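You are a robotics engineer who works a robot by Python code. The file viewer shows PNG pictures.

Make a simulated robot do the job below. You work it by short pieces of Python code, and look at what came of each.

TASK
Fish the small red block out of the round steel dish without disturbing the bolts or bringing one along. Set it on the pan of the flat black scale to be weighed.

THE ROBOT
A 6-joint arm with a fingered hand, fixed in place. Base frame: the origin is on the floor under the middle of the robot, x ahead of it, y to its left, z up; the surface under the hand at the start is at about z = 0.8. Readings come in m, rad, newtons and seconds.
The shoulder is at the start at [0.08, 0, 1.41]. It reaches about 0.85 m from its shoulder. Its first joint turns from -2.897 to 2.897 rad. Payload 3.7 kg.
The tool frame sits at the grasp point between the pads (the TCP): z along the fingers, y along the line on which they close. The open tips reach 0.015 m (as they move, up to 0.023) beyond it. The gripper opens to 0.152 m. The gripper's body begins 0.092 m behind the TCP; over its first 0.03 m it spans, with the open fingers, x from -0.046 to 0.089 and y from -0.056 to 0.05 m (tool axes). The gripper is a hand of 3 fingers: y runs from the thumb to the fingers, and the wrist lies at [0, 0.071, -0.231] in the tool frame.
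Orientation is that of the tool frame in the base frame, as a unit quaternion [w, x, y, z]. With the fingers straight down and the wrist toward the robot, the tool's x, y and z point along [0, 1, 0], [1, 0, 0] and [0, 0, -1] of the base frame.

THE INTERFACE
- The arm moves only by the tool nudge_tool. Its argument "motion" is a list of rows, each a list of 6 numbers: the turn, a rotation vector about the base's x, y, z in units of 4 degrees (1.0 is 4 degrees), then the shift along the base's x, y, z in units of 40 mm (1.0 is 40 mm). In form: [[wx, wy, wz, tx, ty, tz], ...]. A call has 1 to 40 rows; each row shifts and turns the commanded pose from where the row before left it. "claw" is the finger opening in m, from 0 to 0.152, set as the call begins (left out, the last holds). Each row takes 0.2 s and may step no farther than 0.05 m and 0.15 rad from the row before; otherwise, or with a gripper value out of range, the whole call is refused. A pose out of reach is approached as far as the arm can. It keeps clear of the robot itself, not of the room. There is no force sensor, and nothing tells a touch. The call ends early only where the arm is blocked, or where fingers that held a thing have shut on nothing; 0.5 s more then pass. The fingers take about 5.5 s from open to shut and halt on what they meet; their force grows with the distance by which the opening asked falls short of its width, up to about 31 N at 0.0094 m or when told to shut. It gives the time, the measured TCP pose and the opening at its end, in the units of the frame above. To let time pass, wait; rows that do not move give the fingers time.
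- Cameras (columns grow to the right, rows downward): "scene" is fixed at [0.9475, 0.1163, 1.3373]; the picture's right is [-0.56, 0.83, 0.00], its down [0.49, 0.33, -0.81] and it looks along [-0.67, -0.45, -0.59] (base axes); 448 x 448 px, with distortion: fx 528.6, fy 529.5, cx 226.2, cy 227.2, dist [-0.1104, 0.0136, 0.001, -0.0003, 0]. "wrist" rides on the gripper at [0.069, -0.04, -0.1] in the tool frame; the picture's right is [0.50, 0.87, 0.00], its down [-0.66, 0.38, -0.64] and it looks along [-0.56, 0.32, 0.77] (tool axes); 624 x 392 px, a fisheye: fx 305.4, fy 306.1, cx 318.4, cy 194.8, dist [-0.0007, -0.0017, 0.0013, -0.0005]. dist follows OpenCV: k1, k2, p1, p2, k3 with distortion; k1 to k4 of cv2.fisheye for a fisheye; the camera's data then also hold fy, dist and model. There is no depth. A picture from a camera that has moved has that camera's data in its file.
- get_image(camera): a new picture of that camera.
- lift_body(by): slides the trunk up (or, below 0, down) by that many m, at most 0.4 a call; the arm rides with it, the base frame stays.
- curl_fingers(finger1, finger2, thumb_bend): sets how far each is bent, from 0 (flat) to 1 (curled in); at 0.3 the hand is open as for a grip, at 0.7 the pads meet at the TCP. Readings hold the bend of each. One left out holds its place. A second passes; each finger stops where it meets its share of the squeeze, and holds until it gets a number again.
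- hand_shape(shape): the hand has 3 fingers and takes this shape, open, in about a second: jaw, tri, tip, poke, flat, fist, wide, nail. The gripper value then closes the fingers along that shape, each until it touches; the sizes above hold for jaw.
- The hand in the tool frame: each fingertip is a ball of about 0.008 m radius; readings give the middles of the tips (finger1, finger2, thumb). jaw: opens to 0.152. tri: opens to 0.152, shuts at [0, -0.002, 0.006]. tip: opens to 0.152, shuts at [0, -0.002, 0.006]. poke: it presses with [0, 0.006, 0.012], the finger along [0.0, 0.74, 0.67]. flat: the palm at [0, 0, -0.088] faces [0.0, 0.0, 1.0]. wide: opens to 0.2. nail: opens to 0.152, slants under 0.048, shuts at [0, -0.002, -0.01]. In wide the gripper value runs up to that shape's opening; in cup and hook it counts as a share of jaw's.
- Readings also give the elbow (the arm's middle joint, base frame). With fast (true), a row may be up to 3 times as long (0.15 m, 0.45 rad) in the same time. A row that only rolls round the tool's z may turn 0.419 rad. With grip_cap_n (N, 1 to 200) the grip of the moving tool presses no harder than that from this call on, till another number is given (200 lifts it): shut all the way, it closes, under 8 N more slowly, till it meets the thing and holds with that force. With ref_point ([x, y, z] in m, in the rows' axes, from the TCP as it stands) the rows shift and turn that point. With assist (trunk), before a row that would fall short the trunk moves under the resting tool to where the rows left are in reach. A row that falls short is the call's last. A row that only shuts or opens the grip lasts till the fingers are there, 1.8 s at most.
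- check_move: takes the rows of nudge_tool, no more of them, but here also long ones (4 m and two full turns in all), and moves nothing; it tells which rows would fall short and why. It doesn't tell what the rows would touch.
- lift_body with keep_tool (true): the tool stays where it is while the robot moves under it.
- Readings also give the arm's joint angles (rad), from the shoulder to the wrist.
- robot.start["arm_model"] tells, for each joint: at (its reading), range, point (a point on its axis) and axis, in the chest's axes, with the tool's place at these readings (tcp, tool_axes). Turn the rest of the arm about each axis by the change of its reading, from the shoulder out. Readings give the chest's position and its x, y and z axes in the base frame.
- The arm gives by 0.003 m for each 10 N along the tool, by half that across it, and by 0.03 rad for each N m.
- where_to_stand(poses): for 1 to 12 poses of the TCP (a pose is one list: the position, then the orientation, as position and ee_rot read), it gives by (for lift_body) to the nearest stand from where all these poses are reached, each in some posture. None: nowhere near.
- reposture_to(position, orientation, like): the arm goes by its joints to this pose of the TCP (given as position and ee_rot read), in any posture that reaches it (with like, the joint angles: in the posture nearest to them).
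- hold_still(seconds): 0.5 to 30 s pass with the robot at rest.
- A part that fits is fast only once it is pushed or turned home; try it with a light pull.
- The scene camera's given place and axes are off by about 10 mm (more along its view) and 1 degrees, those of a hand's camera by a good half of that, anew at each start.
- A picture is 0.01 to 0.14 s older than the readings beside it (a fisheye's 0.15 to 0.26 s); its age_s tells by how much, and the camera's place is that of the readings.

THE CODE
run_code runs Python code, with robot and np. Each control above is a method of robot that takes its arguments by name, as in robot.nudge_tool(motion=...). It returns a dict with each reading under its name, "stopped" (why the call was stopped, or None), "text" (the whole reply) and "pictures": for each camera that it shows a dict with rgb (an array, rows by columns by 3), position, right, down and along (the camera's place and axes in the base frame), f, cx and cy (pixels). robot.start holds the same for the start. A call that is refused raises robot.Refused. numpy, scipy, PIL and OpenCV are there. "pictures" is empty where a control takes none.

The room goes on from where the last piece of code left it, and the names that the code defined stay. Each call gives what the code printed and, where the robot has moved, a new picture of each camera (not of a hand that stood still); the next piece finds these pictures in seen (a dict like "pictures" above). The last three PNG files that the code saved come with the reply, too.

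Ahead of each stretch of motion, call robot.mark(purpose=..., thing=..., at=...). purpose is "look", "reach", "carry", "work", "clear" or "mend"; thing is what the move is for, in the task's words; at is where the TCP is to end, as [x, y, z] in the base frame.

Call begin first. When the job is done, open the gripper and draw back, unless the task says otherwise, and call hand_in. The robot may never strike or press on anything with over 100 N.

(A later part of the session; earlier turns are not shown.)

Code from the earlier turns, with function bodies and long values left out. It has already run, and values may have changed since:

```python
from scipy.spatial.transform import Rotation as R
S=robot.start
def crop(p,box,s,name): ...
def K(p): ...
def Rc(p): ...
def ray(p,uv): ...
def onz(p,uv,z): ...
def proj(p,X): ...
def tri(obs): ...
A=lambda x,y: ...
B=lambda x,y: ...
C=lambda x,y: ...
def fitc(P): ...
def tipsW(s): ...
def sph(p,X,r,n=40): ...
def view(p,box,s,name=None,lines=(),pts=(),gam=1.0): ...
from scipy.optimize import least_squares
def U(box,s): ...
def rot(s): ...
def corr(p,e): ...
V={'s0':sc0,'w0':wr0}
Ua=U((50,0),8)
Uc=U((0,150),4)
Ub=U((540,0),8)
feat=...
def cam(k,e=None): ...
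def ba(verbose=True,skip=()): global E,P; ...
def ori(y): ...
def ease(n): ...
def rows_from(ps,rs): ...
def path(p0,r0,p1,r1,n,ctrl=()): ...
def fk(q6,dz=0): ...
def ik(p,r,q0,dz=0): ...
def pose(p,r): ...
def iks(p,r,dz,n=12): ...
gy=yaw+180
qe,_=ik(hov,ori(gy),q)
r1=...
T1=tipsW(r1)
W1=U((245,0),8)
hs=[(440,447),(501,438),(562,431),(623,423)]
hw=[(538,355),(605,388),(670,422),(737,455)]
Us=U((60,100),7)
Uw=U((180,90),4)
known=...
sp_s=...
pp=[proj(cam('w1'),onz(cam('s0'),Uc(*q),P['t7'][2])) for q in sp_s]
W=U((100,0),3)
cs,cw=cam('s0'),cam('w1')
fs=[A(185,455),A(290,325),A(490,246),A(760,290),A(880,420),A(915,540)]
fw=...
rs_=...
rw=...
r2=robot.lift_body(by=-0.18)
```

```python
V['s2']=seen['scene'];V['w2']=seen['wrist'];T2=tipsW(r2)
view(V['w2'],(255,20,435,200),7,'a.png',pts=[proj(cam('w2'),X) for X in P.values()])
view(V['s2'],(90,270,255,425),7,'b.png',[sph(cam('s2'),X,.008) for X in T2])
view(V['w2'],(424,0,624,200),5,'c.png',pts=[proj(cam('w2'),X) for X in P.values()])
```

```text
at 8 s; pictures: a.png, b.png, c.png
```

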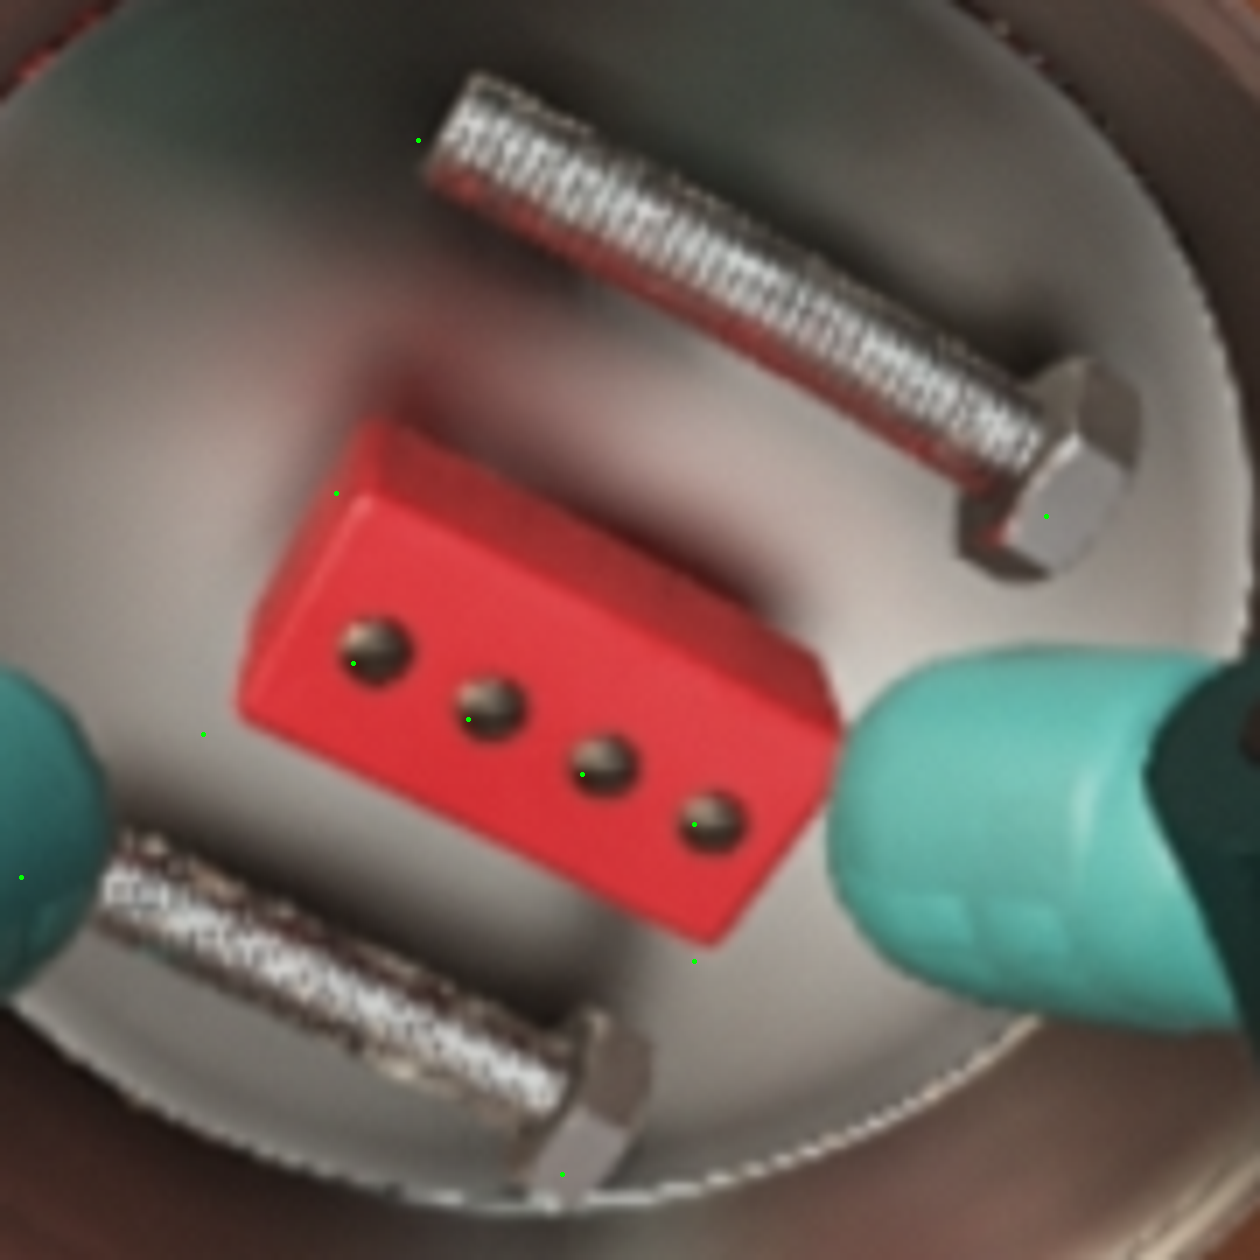

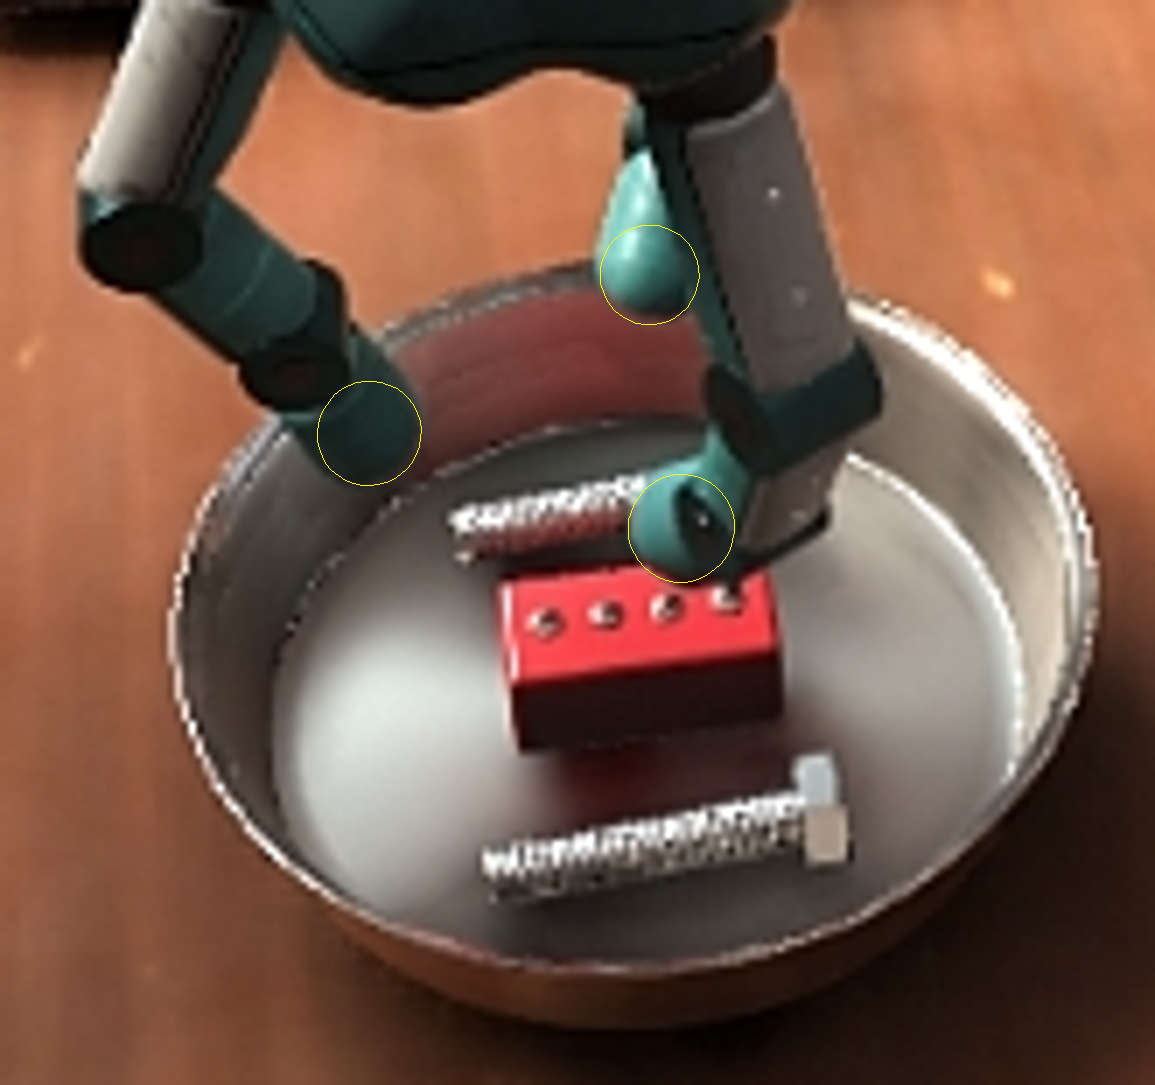

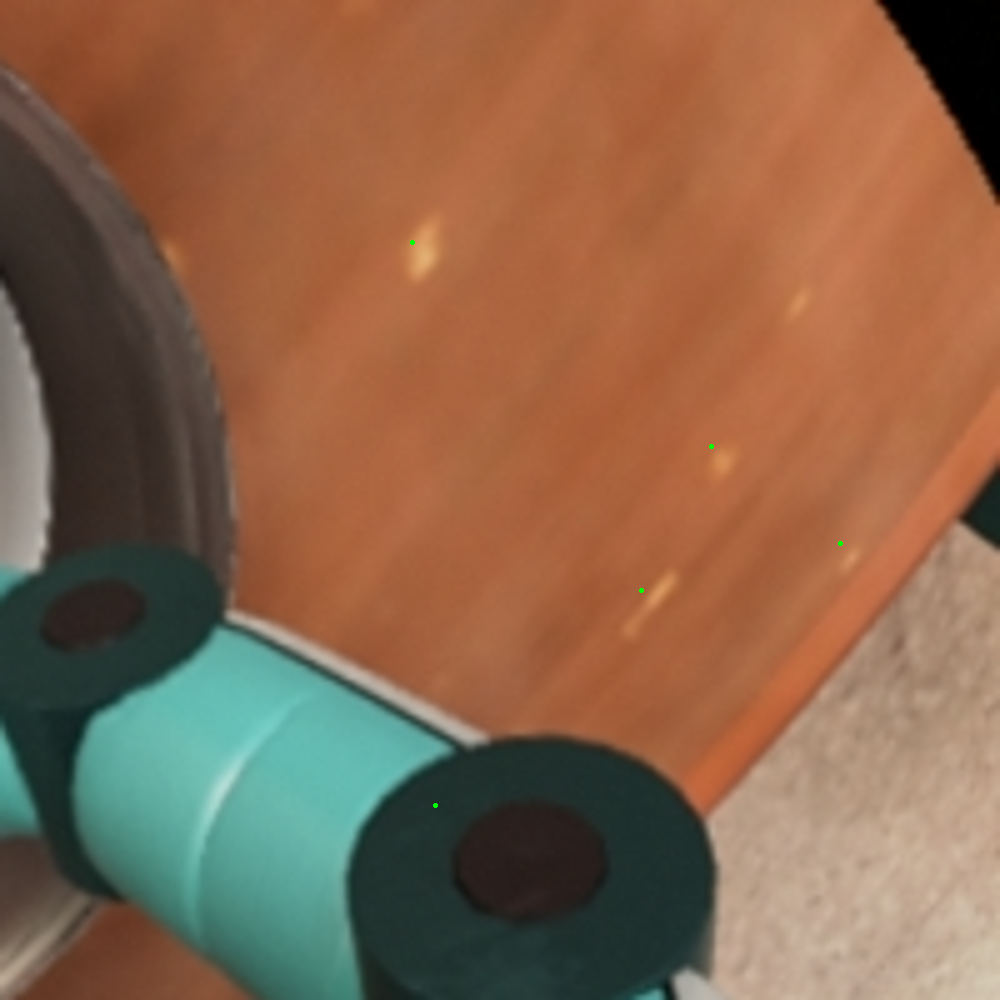

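```python
W2=U((255,20),7);W3=U((424,0),5);Us2=U((90,270),7)
for n,q in dict(h1=(376,651),h2=(491,709),h3=(604,766),h4=(712,822),bc=(235,713),bc2=(366,493),bc3=(712,950),b1tip=(452,128),b1head=(1067,505),b2head=(578,1160)).items(): feat[n].append(('w2',W2(*q)))
for n,q in dict(t7=(423,253),t9=(654,600),t10=(722,461),t11=(850,560)).items(): feat[n].append(('w2',W3(*q)))
feat['bc4']=[('s0',A(660,374)),('w2',W2(850,738))]
feat['bb']=[('w0',Ub(352,92)),('w2',W2(368,415))]
feat['bb2']=[('s0',A(416,578)),('w2',W2(252,612))]
known+=[('s2',T2[0],Us2(648,265),2),('s2',T2[1],Us2(683,523),2),('s2',T2[2],Us2(368,428),2)]
def cam(k,e=None,dv=None):
    e=E if e is None else e; dv=DV if dv is None else dv
    c_=corr(V[k],e[:6] if k[0]=='s' else e[6:12])
    return corr(c_,dv[k]) if k in dv else c_
DV={}
def ba(verbose=True,skip=()):
    global E,P,DV
    names=[n for n in feat if n not in skip]; wv=[k for k in V if k[0]=='w']; o0=12+6*len(wv)
    x0=np.r_[E,np.zeros(o0-12),np.concatenate([tri([(cam(k),uv) for k,uv in feat[n]])[0] for n in names])]
    sig=np.r_[.01,.01,.015,[.0175]*3,.006,.006,.008,[.01]*3,([.0007]*3+[.003]*3)*len(wv)]
    gd=lambda x:{k:x[12+6*i:18+6*i] for i,k in enumerate(wv)}
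    ti=[i for i,n in enumerate(names) if n[0]=='t']
    def res(x):
        cs={k:cam(k,x,gd(x)) for k in V}; r=[x[:o0]/sig]; X3=x[o0:].reshape(-1,3)
        for k,X,uv,s in known: r.append((proj(cs[k] if k[0]=='s' else cam(k,x,{}),X)-uv)/s)
        for i,n in enumerate(names):
            for k,uv in feat[n]: r.append((proj(cs[k],X3[i])-uv)/(.35 if n[0]=='h' else .8))
        r.append((X3[ti,2]-X3[ti,2].mean())/.0005)
        return np.concatenate(r)
    o=least_squares(res,x0,loss='soft_l1',f_scale=2,x_scale=.01)
    E=o.x[:12];DV=gd(o.x);P={n:o.x[o0+3*i:o0+3+3*i] for i,n in enumerate(names)}
    sd=np.sqrt(np.diag(np.linalg.inv(o.jac.T@o.jac)))
    if verbose:
        print('E',E,'\nsd',sd[:12],DV)
        for k,X,uv,s in known: print(k,(proj(cam(k,E,{}),X)-uv).round(1),end='; ')
        print()
        for i,n in enumerate(names): print(n,P[n],sd[o0+3*i:o0+3+3*i],[(k,(proj(cam(k),P[n])-uv).round(1).tolist()) for k,uv in feat[n]])
ba()
bc=np.mean([P[n] for n in('bc','bc2','bc3','bc4')],0); ay=P['bc3']+P['bc4']-P['bc']-P['bc2']+2*(P['h4']-P['h1']);ay[2]=0;ay/=np.linalg.norm(ay)
gy=np.degrees(np.arctan2(ay[1],ay[0]));print(bc,gy)
MB=ori(gy)
for n in P:
    if n[0] in 'bh': print(n,(MB.inv().apply(P[n]-bc)*1000).round(1))
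print('tips',MB.inv().apply(T2-bc)*1000)
```

```text
E [-0.0006  0.0176  0.0133 -0.0106 -0.0148 -0.0103 -0.001   0.0023  0.0131
  0.0014 -0.0038  0.0077] 
sd [0.0027 0.0029 0.0034 0.0044 0.0041 0.0038 0.0011 0.0012 0.0013 0.0049
 0.0049 0.0038] {'w0': array([-0.0001, -0.0001,  0.0001,  0.0004, -0.0008, -0.001 ]), 'w1': array([ 0.0005,  0.    , -0.0001, -0.0001,  0.001 ,  0.0057]), 'w2': array([-0.0004,  0.0002, -0.0001, -0.0003, -0.0004, -0.0026])}
s0 [ 0.6 -0.2]; s0 [ 1.3 -0. ]; s0 [-0.5  0.7]; w0 [-3.6  0.5]; w0 [-4.2 -2.9]; w0 [-0.  4.]; s1 [-0.2  0.1]; s1 [ 0.2 -2.5]; s1 [ 1.6 -0.2]; w1 [ 3.9 -2.1]; w1 [ 0.9 -2.6]; w1 [4.6 0.1]; s2 [-0.2  0.8]; s2 [-0.8 -0.2]; s2 [-0.2 -0.2]; 
logo [ 0.5308 -0.4313  0.8192] [0.0014 0.0013 0.0021] [('s0', [-0.1, -0.0]), ('w0', [-0.0, -0.0])]
bc [ 0.6745 -0.1637  0.8343] [0.001  0.001  0.0017] [('s0', [-0.3, -0.2]), ('w0', [-0.4, -0.9]), ('w1', [0.3, -0.3]), ('w2', [-0.4, 0.3])]
bc2 [ 0.6592 -0.1787  0.8351] [0.0009 0.0009 0.0017] [('s0', [0.3, -0.1]), ('w0', [0.4, -0.6]), ('w2', [-0.3, -0.2])]
h1 [ 0.6621 -0.1663  0.8355] [0.0009 0.0009 0.0015] [('s0', [0.2, 0.1]), ('w0', [0.0, 0.3]), ('w1', [0.1, -0.2]), ('w2', [-0.0, 0.1])]
t1 [ 0.4414 -0.5457  0.8011] [0.0018 0.0019 0.002 ] [('s0', [0.1, -0.1]), ('w0', [0.1, 0.0])]
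t2 [ 0.4164 -0.5223  0.8011] [0.0017 0.0018 0.002 ] [('s0', [0.2, -0.1]), ('w0', [0.1, 0.1])]
t3 [ 0.5485 -0.5265  0.8011] [0.0018 0.0018 0.0019] [('s0', [-0.1, -0.2]), ('w0', [0.1, -0.1])]
t4 [ 0.3704 -0.4717  0.8012] [0.0017 0.0016 0.002 ] [('s0', [0.1, 0.1]), ('w0', [-0.0, 0.1])]
t5 [ 0.6997 -0.3943  0.8013] [0.0017 0.0016 0.0019] [('s0', [0.1, 0.5]), ('w0', [-0.4, 0.1])]
t6 [ 0.4824 -0.5282  0.8012] [0.0017 0.0018 0.002 ] [('s0', [-0.2, -0.1]), ('w0', [0.0, -0.1])]
h2 [ 0.655  -0.1594  0.8358] [0.0009 0.0009 0.0015] [('s0', [0.0, 0.0]), ('w1', [-0.0, -0.0]), ('w2', [0.0, 0.0])]
h3 [ 0.6479 -0.1523  0.8356] [0.0009 0.0009 0.0015] [('s0', [-0.0, -0.0]), ('w1', [0.1, 0.1]), ('w2', [-0.1, -0.0])]
h4 [ 0.6408 -0.1452  0.8355] [0.0009 0.0009 0.0015] [('s0', [-0.1, -0.0]), ('w1', [-0.0, 0.3]), ('w2', [0.1, -0.1])]
bc3 [ 0.6433 -0.1325  0.8341] [0.001  0.0011 0.0017] [('s0', [0.1, 0.0]), ('w1', [-0.2, -0.2]), ('w2', [0.1, 0.1])]
t7 [ 0.5271 -0.1685  0.8013] [0.0013 0.0009 0.0019] [('s0', [0.2, 0.3]), ('w1', [-0.0, 0.4]), ('w2', [0.0, -0.4])]
t8 [ 0.5184 -0.0744  0.8012] [0.0016 0.0014 0.0019] [('s0', [-0.0, -0.0]), ('w1', [-0.0, 0.0])]
t9 [ 0.4796 -0.1075  0.8011] [0.0016 0.0012 0.0019] [('s0', [-0.2, -0.2]), ('w1', [0.4, 0.2]), ('w2', [-0.3, 0.0])]
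t10 [ 0.4674 -0.1306  0.8011] [0.0016 0.0011 0.0019] [('s0', [-0.3, -0.3]), ('w1', [-0.1, 0.4]), ('w2', [0.1, -0.0])]
t11 [ 0.4311 -0.1089  0.8012] [0.0018 0.0013 0.0019] [('s0', [0.0, -0.2]), ('w1', [-0.2, 0.4]), ('w2', [0.1, -0.2])]
b1tip [ 0.6467 -0.2002  0.8195] [0.0009 0.0009 0.0021] [('s0', [0.5, -0.1]), ('w1', [0.0, -0.5]), ('w2', [-0.2, 0.1])]
b2tip [ 0.6984 -0.1491  0.8214] [0.0012 0.0012 0.0021] [('s0', [0.3, -0.1]), ('w1', [-0.3, -0.1])]
b1head [ 0.6086 -0.1637  0.8321] [0.001  0.0009 0.0019] [('s0', [0.0, 0.1]), ('w1', [0.1, -0.4]), ('w2', [-0.0, 0.2])]
b2head [ 0.6596 -0.1126  0.8324] [0.001  0.0011 0.0017] [('s0', [0.2, 0.0]), ('w1', [-0.3, -0.4]), ('w2', [0.1, 0.1])]
bc4 [ 0.6284 -0.1483  0.8329] [0.001  0.0011 0.0018] [('s0', [-1.0, 0.5]), ('w2', [0.4, 0.2])]
bb [ 0.6596 -0.1788  0.8168] [0.0011 0.0012 0.0026] [('w0', [0.0, -0.0]), ('w2', [-0.0, -0.0])]
bb2 [ 0.6742 -0.1642  0.8155] [0.001  0.001  0.0019] [('s0', [-0.5, 0.1]), ('w2', [0.2, 0.1])]
[ 0.6514 -0.1558  0.8341] 135.1424124560622
bc [-10.7 -22.   -0.2]
bc2 [ 10.7 -21.7  -1. ]
h1 [ -0.1 -15.   -1.4]
h2 [-0.  -5.1 -1.7]
h3 [-0.1  4.9 -1.4]
h4 [-0.  15.  -1.4]
bc3 [-10.9  22.1  -0. ]
b1tip [ 34.8 -28.   14.6]
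b2tip [-37.9 -28.6  12.7]
b1head [35.8 24.8  2. ]
b2head [-36.4  24.7   1.8]
bc4 [10.8 21.6  1.2]
bb [ 10.5 -22.1  17.3]
bb2 [-10.2 -22.1  18.6]
tips [[ 28.5909   7.4162 -50.5108]
 [-25.8975   6.0266 -51.2928]
 [  1.7997 -39.3768 -50.9925]]
at 8 s; pictures: none, as the robot has not moved
```

```python
p0=np.array(r2['position']); p1=p0+MB.apply([-.0015,.0006,0]); p1[2]=0.852
rows=path(p0,rot(r2),p1,MB,7,ctrl=[[p1[0],p1[1],.87]])
print(np.sum(rows,0))
r3=robot.nudge_tool(motion=rows,claw=0.033);print(r3['text'])
V['s3']=r3['pictures']['scene'];V['w3']=robot.get_image(camera='wrist')['pictures']['wrist'];T3=tipsW(r3)
print('tips',MB.inv().apply(T3-bc)*1000)
view(V['w3'],(220,50,460,290),5,'a.png',[sph(cam('w3'),X,.008) for X in T3],pts=[proj(cam('w3'),X) for X in P.values()])
view(V['s3'],(110,295,250,425),8,'b.png',[sph(cam('s3'),X,.008) for X in T3])
```

```text
[ 0.0683  0.0594  0.1563  0.0158  0.0372 -0.975 ]
clock: 10.0
position: [0.6558, -0.1604, 0.8519]
ee_rot: [0.0, -0.382, 0.924, 0.001]
gripper_width: 0.0332
shape: jaw
bend: [0.62, 0.62, 0.61]
fingertips: [[0.0211, 0.0124, 0.0073], [-0.021, 0.0122, 0.0061], [-0.0001, -0.0256, 0.0062]]
joint angles: [0.209, 0.845, 0.0, 1.058, -0.368, -1.307, -2.578]
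elbow: [0.3496, -0.0549, 1.0322]
joints allow a turn about the tool's z of: [0.873, -0.349]
trunk travel left (down, up): [-0.59, 0.25]
chest position: [-0.0003, -0.0007, 1.231]
chest axes: [[1.0, 0.0, -0.0001], [0.0, 1.0, 0.0001], [0.0001, -0.0001, 1.0]]
Traceback (most recent call last):
  File "code17", line 5, in <module>
    V['s3']=r3['pictures']['scene'];V['w3']=robot.get_image(camera='wrist')['pictures']['wrist'];T3=tipsW(r3)
            ~~~~~~~~~~~~~~^^^^^^^^^
KeyError: 'scene'
at 10 s; pictures: scene, wrist
```

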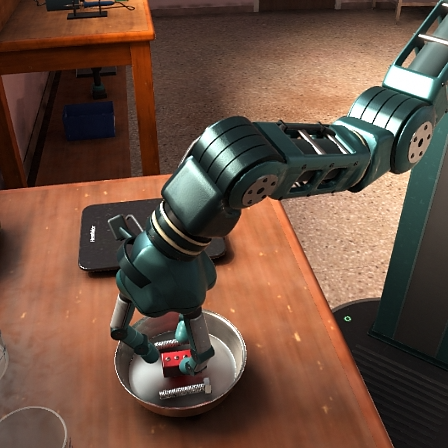

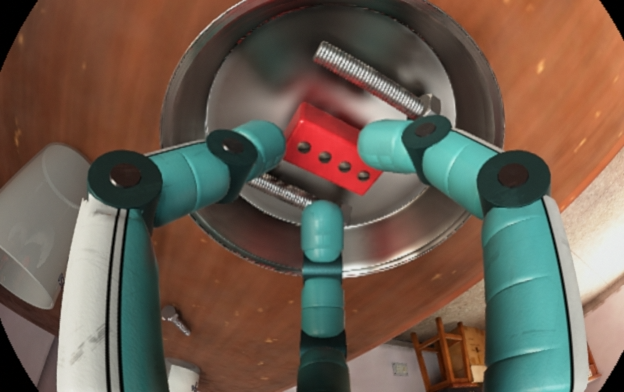

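```python
V['s3']=seen['scene'];V['w3']=seen['wrist'];T3=tipsW(r3)
print('tips',MB.inv().apply(T3-bc)*1000)
view(V['w3'],(220,50,460,290),5,'a.png',[sph(cam('w3'),X,.008) for X in T3],pts=[proj(cam('w3'),X) for X in P.values()])
view(V['s3'],(110,295,250,425),8,'b.png',[sph(cam('s3'),X,.008) for X in T3])
```

```text
tips [[ 21.1827   6.1068 -10.5012]
 [-20.9153   5.7429 -11.733 ]
 [  0.1296 -31.9763 -11.5472]]
at 10 s; pictures: a.png, b.png
```

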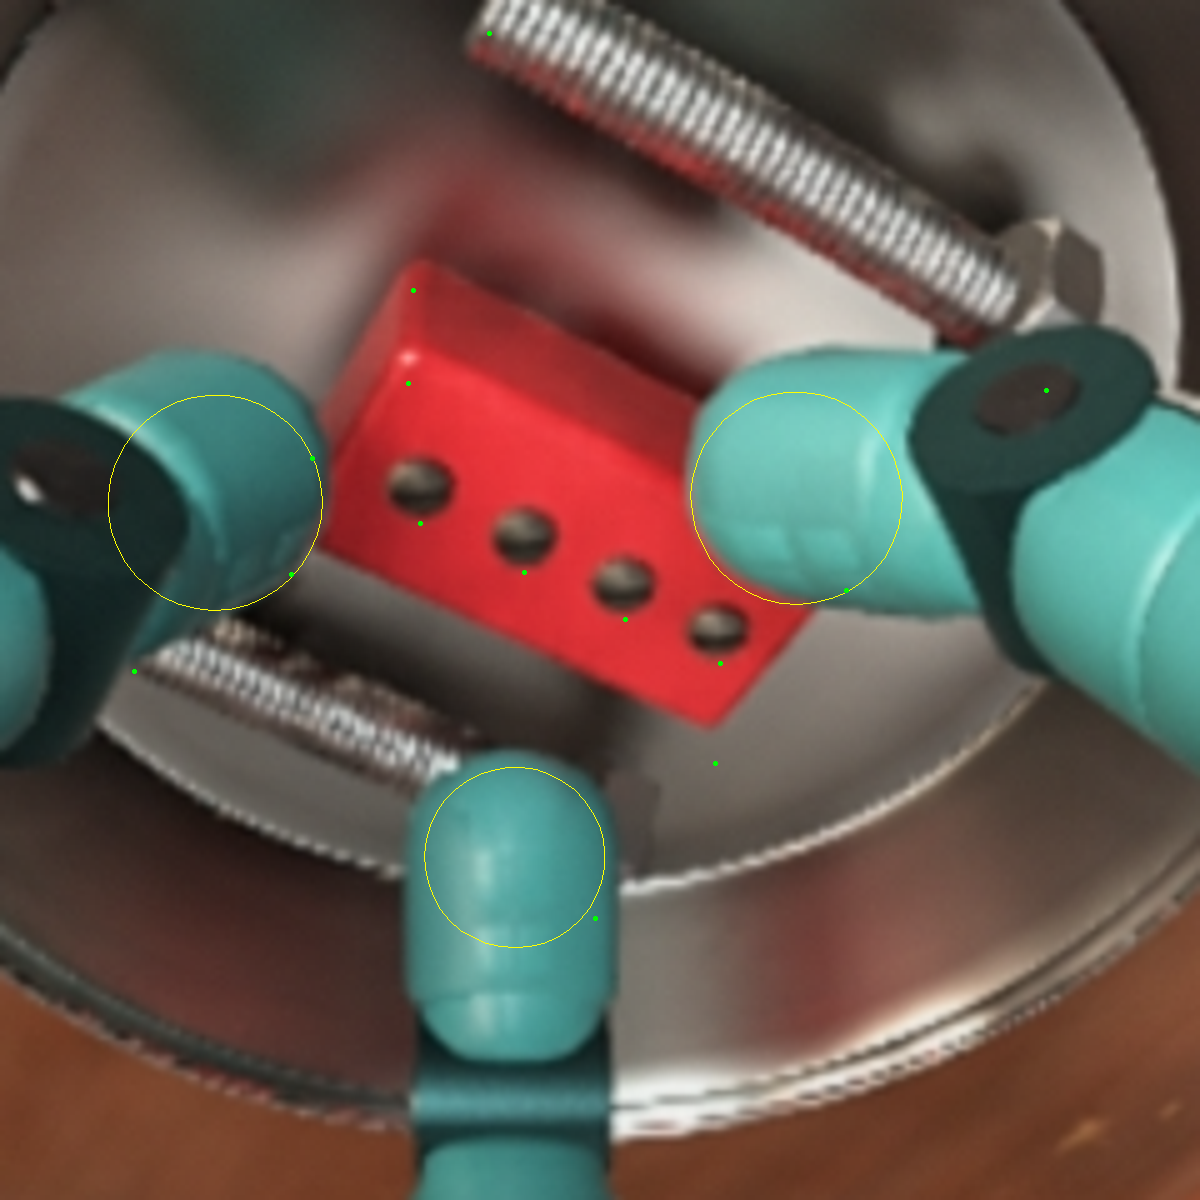

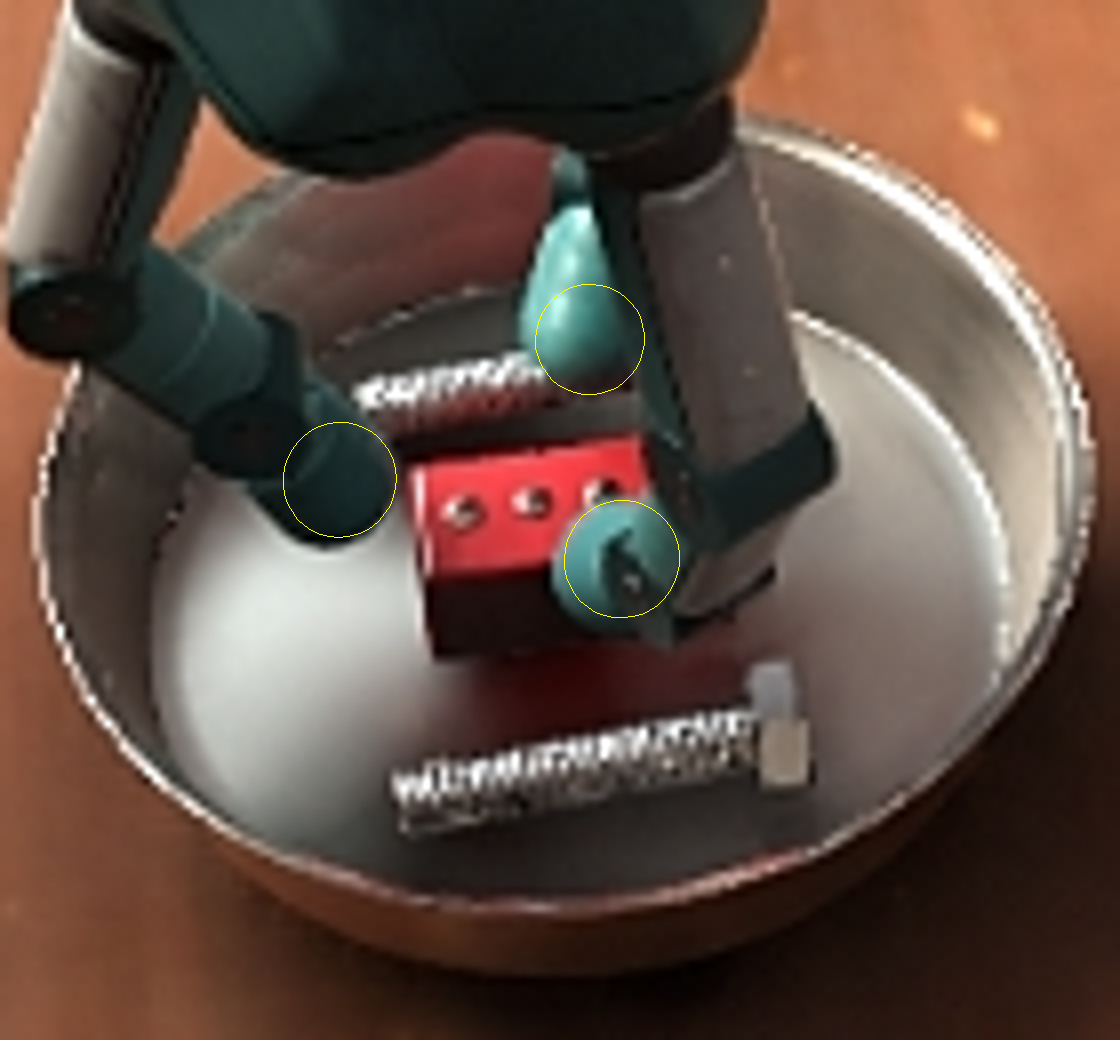

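```python
W4=U((220,50),5);Us3=U((110,295),8)
for n,q in dict(h1=(420,487),h2=(524,537),h3=(623,585),h4=(717,629),bc2=(405,352),bc3=(711,732),bb=(418,254)).items(): feat[n].append(('w3',W4(*q)))
feat['t7'].append(('w3',(541,66.5)))
# joint fit: a pose error per stop (about the TCP) shared by the wrist camera and the tips seen by the scene camera
ST={'0':S,'1':r1,'2':r2,'3':r3}
tipobs=[('s0',0,Ua(760,712),1.5),('s0',1,Ua(172,550),1.5),('s0',2,Ua(921,428),1.5),
('s1',0,Us(806,500),1.5),('s1',1,Us(836,738),1.5),('s1',2,Us(447,640),1.5),
('s2',0,Us2(648,265),1),('s2',1,Us2(683,523),1),('s2',2,Us2(368,428),1),
('s3',0,Us3(578,330),1),('s3',1,Us3(615,568),1),('s3',2,Us3(335,485),1),
('w0',0,C(1036,162),5),('w0',1,C(645,585),5),('w0',2,C(250,165),5),
('w1',0,Uw(860,188),5),('w1',1,Uw(570,555),5),('w1',2,Uw(275,185),5),
('w3',0,W4(802,470),4),('w3',1,W4(512,848),3),('w3',2,W4(210,472),4)]
def pert(k,d):
    s=ST[k];return np.array(s['position']),R.from_rotvec(d[3:]),d[:3]
def cam2(k,e,D):
    c_=corr(V[k],e[:6] if k[0]=='s' else e[6:12])
    if k[0]=='w' and k[1:] in D:
        o,r,t=pert(k[1:],D[k[1:]]); c_['position']=o+t+r.apply(c_['position']-o)
        for a in('right','down','along'): c_[a]=r.apply(c_[a])
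    return c_
def tip2(k,D):
    o,r,t=pert(k,D[k]); return o+t+r.apply(tipsW(ST[k])-o)
def ba2():
    global E,P,D,DV
    names=list(feat); ks=list(ST); o0=12+6*len(ks)
    x0=np.r_[E,np.zeros(o0-12),np.concatenate([tri([(cam(k),uv) for k,uv in feat[n]])[0] for n in names])]
    sig=np.r_[.01,.01,.015,[.0175]*3,.006,.006,.01,[.01]*3,([.0008]*3+[.004]*3)*len(ks)]
    gd=lambda x:{k:x[12+6*i:18+6*i] for i,k in enumerate(ks)}
    ti=[i for i,n in enumerate(names) if n[0]=='t']
    def res(x):
        D=gd(x);cs={k:cam2(k,x,D) for k in V}; r=[x[:o0]/sig]; X3=x[o0:].reshape(-1,3); tp={k:tip2(k,D) for k in ks}
        for k,j,uv,s in tipobs: r.append((proj(cs[k],tp[k[1:]][j])-uv)/s)
        for i,n in enumerate(names):
            for k,uv in feat[n]: r.append((proj(cs[k],X3[i])-uv)/(.3 if n[0]=='h' else .8))
        r.append((X3[ti,2]-X3[ti,2].mean())/.0005)
        return np.concatenate(r)
    o=least_squares(res,x0,x_scale=.01)
    E=o.x[:12];D=gd(o.x);DV={};P={n:o.x[o0+3*i:o0+3+3*i] for i,n in enumerate(names)}
    print('E',E,'cost',o.cost,len(o.fun)-len(o.x),np.abs(o.fun).max());[print(k,v) for k,v in D.items()]
ba2()
bc=np.mean([P[n] for n in('bc','bc2','bc3','bc4')],0);print(bc,P['t7'],P['logo'])
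for n in P:
    if n[0] in 'bh': print(n,(MB.inv().apply(P[n]-bc)*1000).round(1))
print('tips',MB.inv().apply(tip2('3',D)-bc)*1000)
for k,j,uv,s in tipobs: print(k,j,(proj(cam2(k,E,D),tip2(k[1:],D)[j])-uv).round(1),end=';')
```

```text
E [-0.0002  0.0159  0.0129 -0.0133 -0.0151 -0.01   -0.0003  0.0037  0.0129
  0.0057 -0.0059  0.006 ] cost 32.20767810945922 127 1.7043359272447844
0 [-0.0001 -0.0002 -0.0003 -0.0015  0.0029 -0.0003]
1 [-0.0005  0.     -0.0003  0.0019  0.0065 -0.0046]
2 [ 0.0003 -0.0008 -0.0005 -0.0032 -0.0018  0.0013]
3 [ 0.0003  0.0009  0.0012  0.0009 -0.0003  0.0022]
[ 0.651  -0.1559  0.8334] [ 0.526  -0.1687  0.8   ] [ 0.5306 -0.4316  0.8183]
bc [-10.6 -22.   -0.2]
bc2 [ 10.6 -21.8  -1.2]
h1 [ -0.  -15.   -1.3]
h2 [ 0.  -5.1 -1.6]
h3 [-0.   5.  -1.4]
h4 [ 0.  15.  -1.2]
bc3 [-10.9  22.1   0.1]
b1tip [ 35.  -28.1  14.9]
b2tip [-37.8 -28.7  12.8]
b1head [36.  24.9  2.2]
b2head [-36.3  24.7   1.9]
bc4 [10.9 21.7  1.4]
bb [ 11.  -22.1  17.3]
bb2 [-10.1 -22.2  18.8]
tips [[ 20.0002   6.3801 -12.3582]
 [-22.0975   6.1078 -13.623 ]
 [ -1.1354 -31.6573 -13.4045]]
s0 0 [ 0.3 -0.1];s0 1 [ 1.1 -0.1];s0 2 [-0.7  0.3];s1 0 [0.  0.4];s1 1 [ 0.2 -1.9];s1 2 [1.8 0.4];s2 0 [-1.1  1. ];s2 1 [-1.7  0. ];s2 2 [-1. -0.];s3 0 [1.7 0.9];s3 1 [ 1.2 -1.4];s3 2 [ 0.9 -0.8];w0 0 [-5.2 -1.8];w0 1 [-5. -4.];w0 2 [0.1 1.7];w1 0 [ 2.4 -4.5];w1 1 [-0.2 -4.5];w1 2 [ 3.6 -2.4];w3 0 [-2.4  3.3];w3 1 [-0.5 -0. ];w3 2 [-0.1  3.6];
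at 10 s; pictures: none, as the robot has not moved
```

```python
p0=np.array(r3['position']); p1=p0+MB.apply([.0006,-.0017,.0175])
rows=path(p0,MB,p1,MB,6,ctrl=[[p1[0],p1[1],p0[2]-.003],[p1[0],p1[1],p0[2]-.01]])
r4=robot.nudge_tool(motion=rows);print(r4['text'])
```

```text
clock: 11.6
position: [0.6562, -0.1611, 0.8344]
ee_rot: [0.0, -0.386, 0.922, 0.002]
gripper_width: 0.0336
shape: jaw
bend: [0.62, 0.62, 0.61]
fingertips: [[0.0211, 0.0124, 0.0073], [-0.021, 0.0122, 0.0061], [-0.0001, -0.0256, 0.0062]]
joint angles: [0.211, 0.834, 0.0, 1.012, -0.368, -1.255, -2.567]
elbow: [0.3481, -0.0569, 1.0276]
joints allow a turn about the tool's z of: [0.698, -0.349]
trunk travel left (down, up): [-0.59, 0.25]
chest position: [-0.0003, -0.0007, 1.231]
chest axes: [[1.0, 0.0, -0.0001], [0.0, 1.0, 0.0001], [0.0001, -0.0001, 1.0]]
at 12 s; pictures: scene, wrist
```

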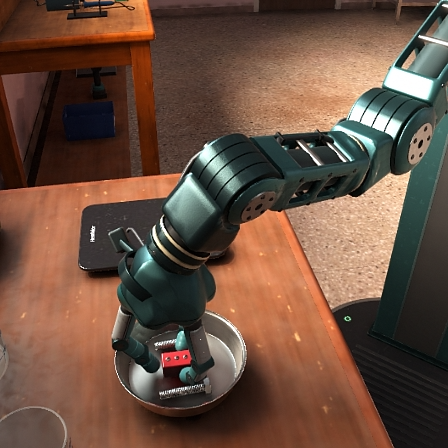

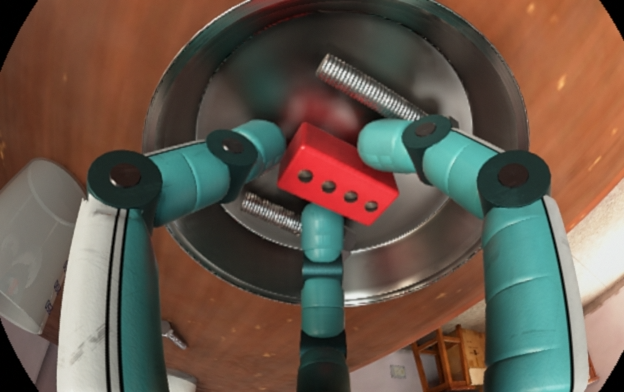

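```python
V['s4']=seen['scene'];V['w4']=seen['wrist'];T4=tipsW(r4)
print('tips',MB.inv().apply(T4-bc)*1000)
view(V['w4'],(220,50,460,290),5,'a.png',[sph(cam('w4'),X,.008) for X in T4],pts=[proj(cam('w4'),X) for X in P.values()])
view(V['s4'],(110,295,250,425),8,'b.png',[sph(cam('s4'),X,.008) for X in T4],pts=[proj(cam('s4'),X) for X in P.values()])
```

```text
tips [[ 21.1723   5.028    6.3339]
 [-20.9263   5.0375   5.0696]
 [ -0.219  -32.8676   5.3414]]
at 12 s; pictures: a.png, b.png
```

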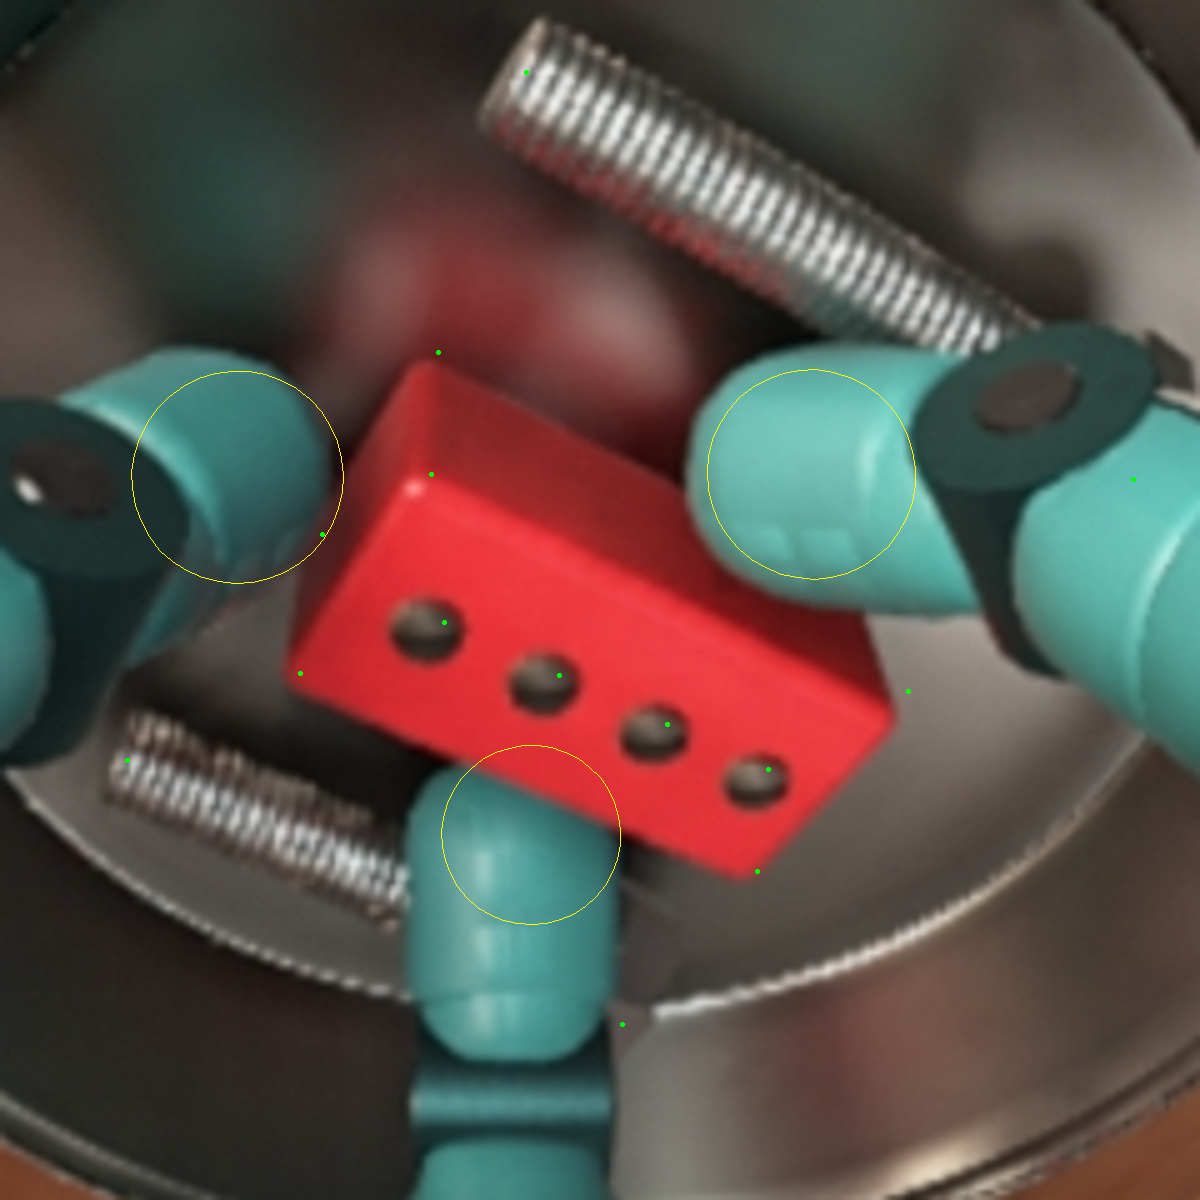

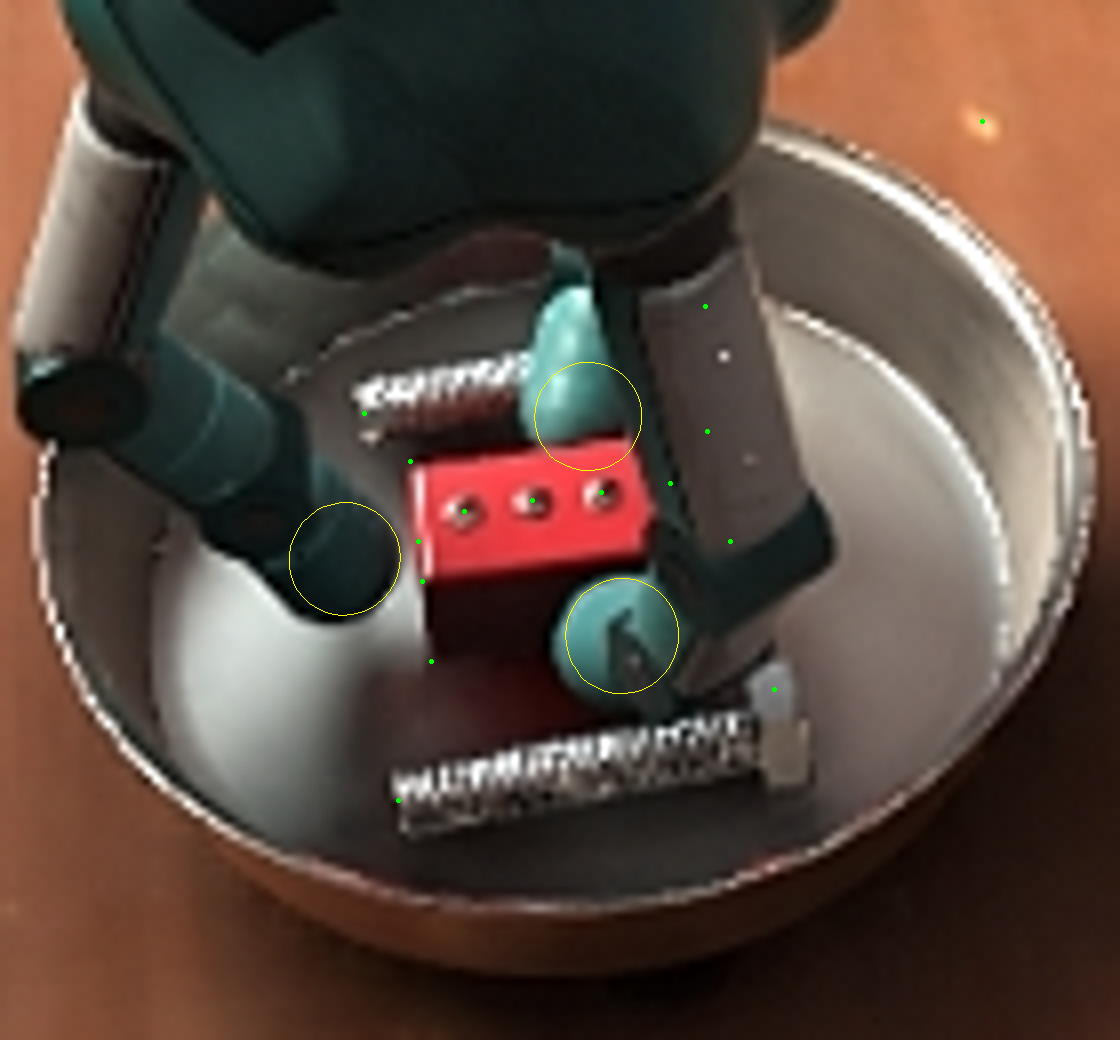

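```python
r5=robot.nudge_tool(motion=[[0]*6],claw=0.0,grip_cap_n=7);print(r5['text'])
```

```text
clock: 12.6
position: [0.6563, -0.161, 0.8341]
ee_rot: [0.0, -0.386, 0.922, 0.002]
gripper_width: 0.0257
shape: jaw
bend: [0.64, 0.64, 0.63]
fingertips: [[0.0174, 0.01, 0.0061], [-0.0174, 0.0096, 0.0061], [-0.0001, -0.0199, 0.0058]]
joint angles: [0.211, 0.834, 0.0, 1.012, -0.368, -1.253, -2.567]
elbow: [0.3481, -0.0569, 1.0276]
joints allow a turn about the tool's z of: [0.698, -0.349]
trunk travel left (down, up): [-0.59, 0.25]
chest position: [-0.0002, -0.0007, 1.231]
chest axes: [[1.0, 0.0, -0.0002], [0.0, 1.0, 0.0001], [0.0002, -0.0001, 1.0]]
at 13 s; pictures: scene, wrist
```

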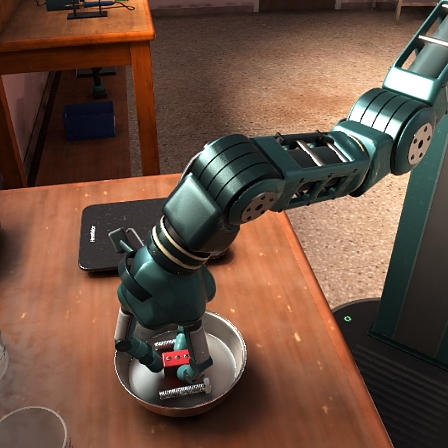

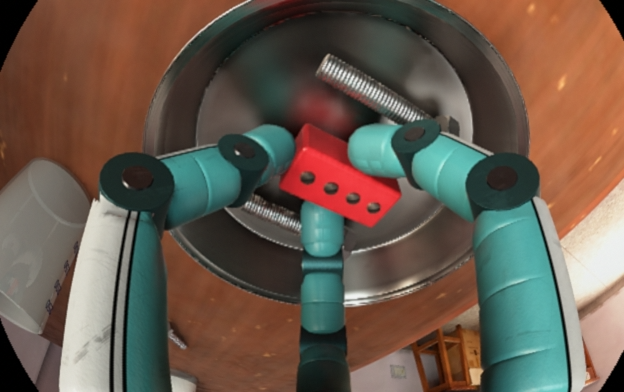

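```python
V['w5']=seen['wrist']
zs=P['logo'][2]
sp=onz(cam('s0'),[B(135,155),B(905,78),B(1003,445),B(105,545),B(815,255),B(197,323)],zs);print(sp,sp[:4].mean(0))
u=sp[0]+sp[3]-sp[1]-sp[2];u/=np.linalg.norm(u)
tgt=sp[:4].mean(0)+u*.012; py=gy-25
place=tgt-ori(py).apply([0,.009,0]); place[2]=zs+(0.8341-(bc[2]-.018));print(tgt,place)
robot.mark(purpose='carry',thing='small red block',at=list(map(float,place)))
p0=np.array(r5['position'])
r6=robot.nudge_tool(motion=path(p0,MB,p0+[0,0,.055],MB,8));print(r6['text'])
```

```text
[[ 0.486  -0.5037  0.8183]
 [ 0.3308 -0.3487  0.8183]
 [ 0.4509 -0.2304  0.8183]
 [ 0.6049 -0.3851  0.8183]
 [ 0.4144 -0.3171  0.8183]
 [ 0.5306 -0.4315  0.8183]] [ 0.4681 -0.367   0.8183]
[ 0.4766 -0.3755  0.8183] [ 0.4797 -0.3839  0.8369]
clock: 14.5
position: [0.6554, -0.1621, 0.8883]
ee_rot: [0.0, -0.386, 0.922, 0.001]
gripper_width: 0.0253
shape: jaw
bend: [0.64, 0.64, 0.63]
fingertips: [[0.0174, 0.01, 0.0061], [-0.0174, 0.0096, 0.0061], [-0.0001, -0.0199, 0.0058]]
joint angles: [0.211, 0.88, 0.0, 1.127, -0.354, -1.403, -2.627]
elbow: [0.3595, -0.0599, 1.0402]
joints allow a turn about the tool's z of: [0.873, -0.349]
trunk travel left (down, up): [-0.59, 0.25]
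chest position: [-0.0004, -0.0006, 1.231]
chest axes: [[1.0, 0.0, 0.0], [0.0, 1.0, 0.0], [0.0, 0.0, 1.0]]
at 14 s; pictures: scene, wrist
```

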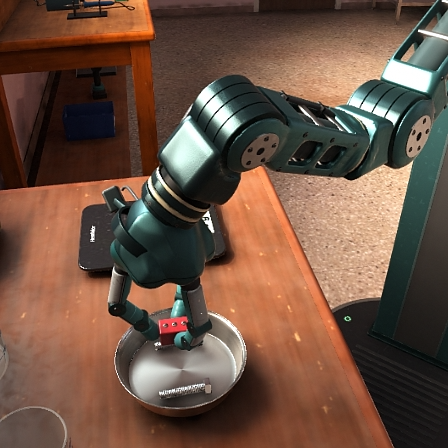

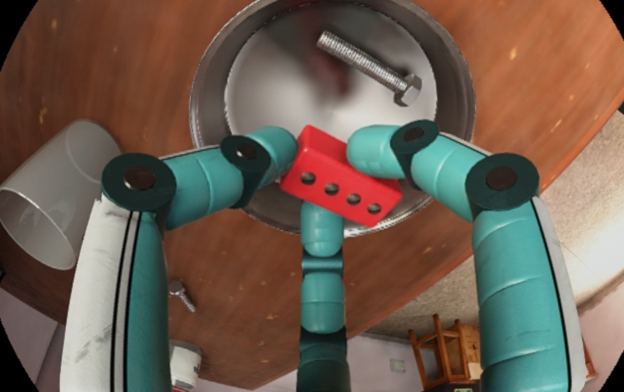

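```python
p0=np.array(r6['position']);p1=place+[0,0,.013]
rows=path(p0,MB,p1,ori(py),18,ctrl=[p0+(p1-p0)*[.3,.3,0]+[0,0,.008],[p1[0],p1[1],.895]])
t=robot.check_move(motion=rows+[[0,0,0,0,0,-.35]])['text'];print(t)
if 'would fall short' not in t:
    r7=robot.nudge_tool(motion=rows);print(r7['text'])
```

```text
every row is in reach
fingertips at the last pose, as now bent (base frame): [[0.461, -0.38, 0.83], [0.493, -0.368, 0.83], [0.488, -0.402, 0.83]]
clock: 18.3
position: [0.4809, -0.3839, 0.8508]
ee_rot: [0.002, -0.18, 0.984, -0.001]
gripper_width: 0.0253
shape: jaw
bend: [0.64, 0.64, 0.63]
fingertips: [[0.0174, 0.01, 0.0061], [-0.0174, 0.0096, 0.0061], [-0.0001, -0.0199, 0.0058]]
joint angles: [0.702, 0.689, 0.0, 1.37, -0.321, -1.431, -2.69]
elbow: [0.2667, -0.1604, 0.9905]
joints allow a turn about the tool's z of: [1.571, -0.175]
trunk travel left (down, up): [-0.59, 0.25]
chest position: [-0.0004, -0.0007, 1.231]
chest axes: [[1.0, 0.0, 0.0], [0.0, 1.0, 0.0001], [0.0, -0.0001, 1.0]]
at 18 s; pictures: scene, wrist
```

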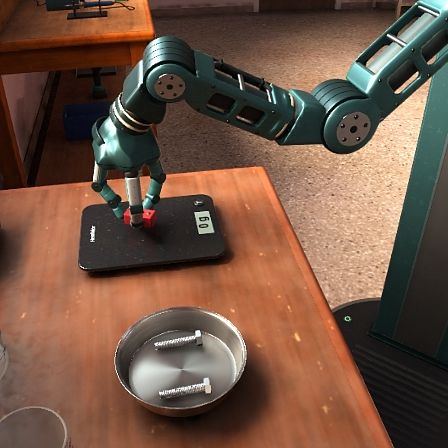

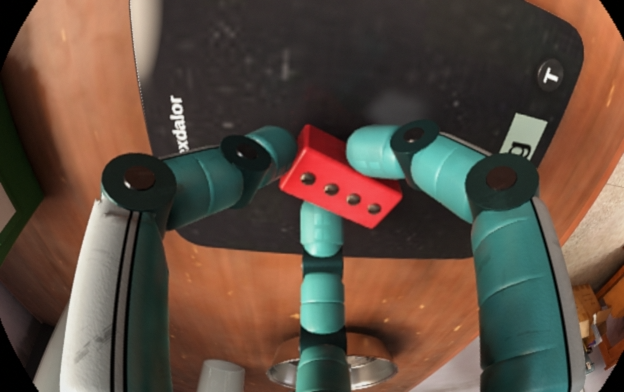

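```python
V['w7']=seen['wrist'];V['s7']=seen['scene']
c7,c0,cw0=cam('w7'),cam('s0'),cam('w0')
print(tri([(c7,(516,113)),(c0,B(805,193))]))
print(tri([(c7,(547,121)),(c0,B(893,186))]))
print(tri([(c7,(286,65)),(c0,B(388,230)),(cw0,C(740,123))]))
print(tri([(c7,(177,96)),(c0,B(203,275)),(cw0,C(780,199))]))
view(V['s7'],(70,160,240,285),6,'a.png')
```

```text
(array([ 0.3947, -0.3357,  0.8196]), [np.float64(0.0001035843877535943), np.float64(0.00010358438775356129)])
(array([ 0.3775, -0.3186,  0.8189]), [np.float64(0.00016519315229855257), np.float64(0.00016519315229842648)])
(array([ 0.4713, -0.4195,  0.8181]), [np.float64(5.8689108625528975e-05), np.float64(5.597718101840224e-05), np.float64(1.2761599247557963e-05)])
(array([ 0.5162, -0.4443,  0.82  ]), [np.float64(0.0006211134733247031), np.float64(0.0003255743050060257), np.float64(0.0005155852886922354)])
at 18 s; pictures: a.png
```

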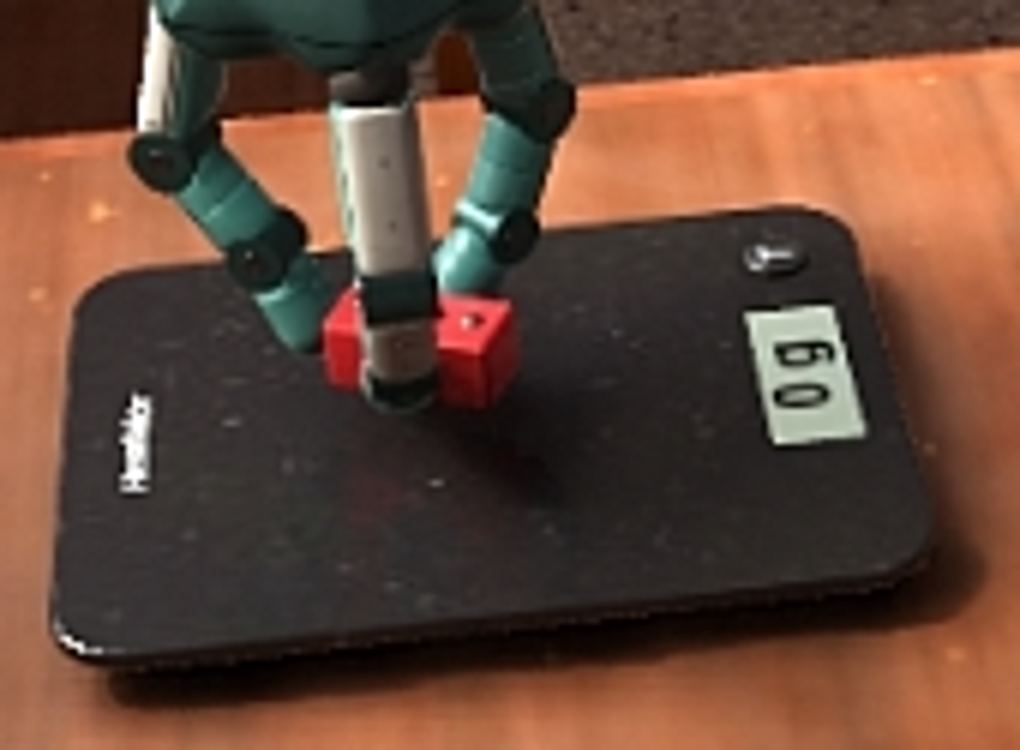

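```python
p0=np.array(r7['position'])
r8=robot.nudge_tool(motion=path(p0,MB,p0+[0,0,-.0133],MB,6));print(r8['text'])
view(robot.get_image(camera='scene')['pictures']['scene'],(70,160,240,285),6,'a.png')
```

```text
clock: 19.8
position: [0.4805, -0.3836, 0.837]
ee_rot: [0.002, -0.18, 0.984, -0.001]
gripper_width: 0.0253
shape: jaw
bend: [0.64, 0.64, 0.63]
fingertips: [[0.0174, 0.01, 0.0061], [-0.0174, 0.0096, 0.0061], [-0.0001, -0.0199, 0.0058]]
joint angles: [0.702, 0.672, 0.0, 1.347, -0.323, -1.395, -2.677]
elbow: [0.2643, -0.1556, 0.9835]
joints allow a turn about the tool's z of: [1.396, -0.175]
trunk travel left (down, up): [-0.59, 0.25]
chest position: [-0.0004, -0.0007, 1.231]
chest axes: [[1.0, 0.0, 0.0], [0.0, 1.0, 0.0001], [0.0, -0.0001, 1.0]]
at 20 s; pictures: scene, wrist, a.png
```

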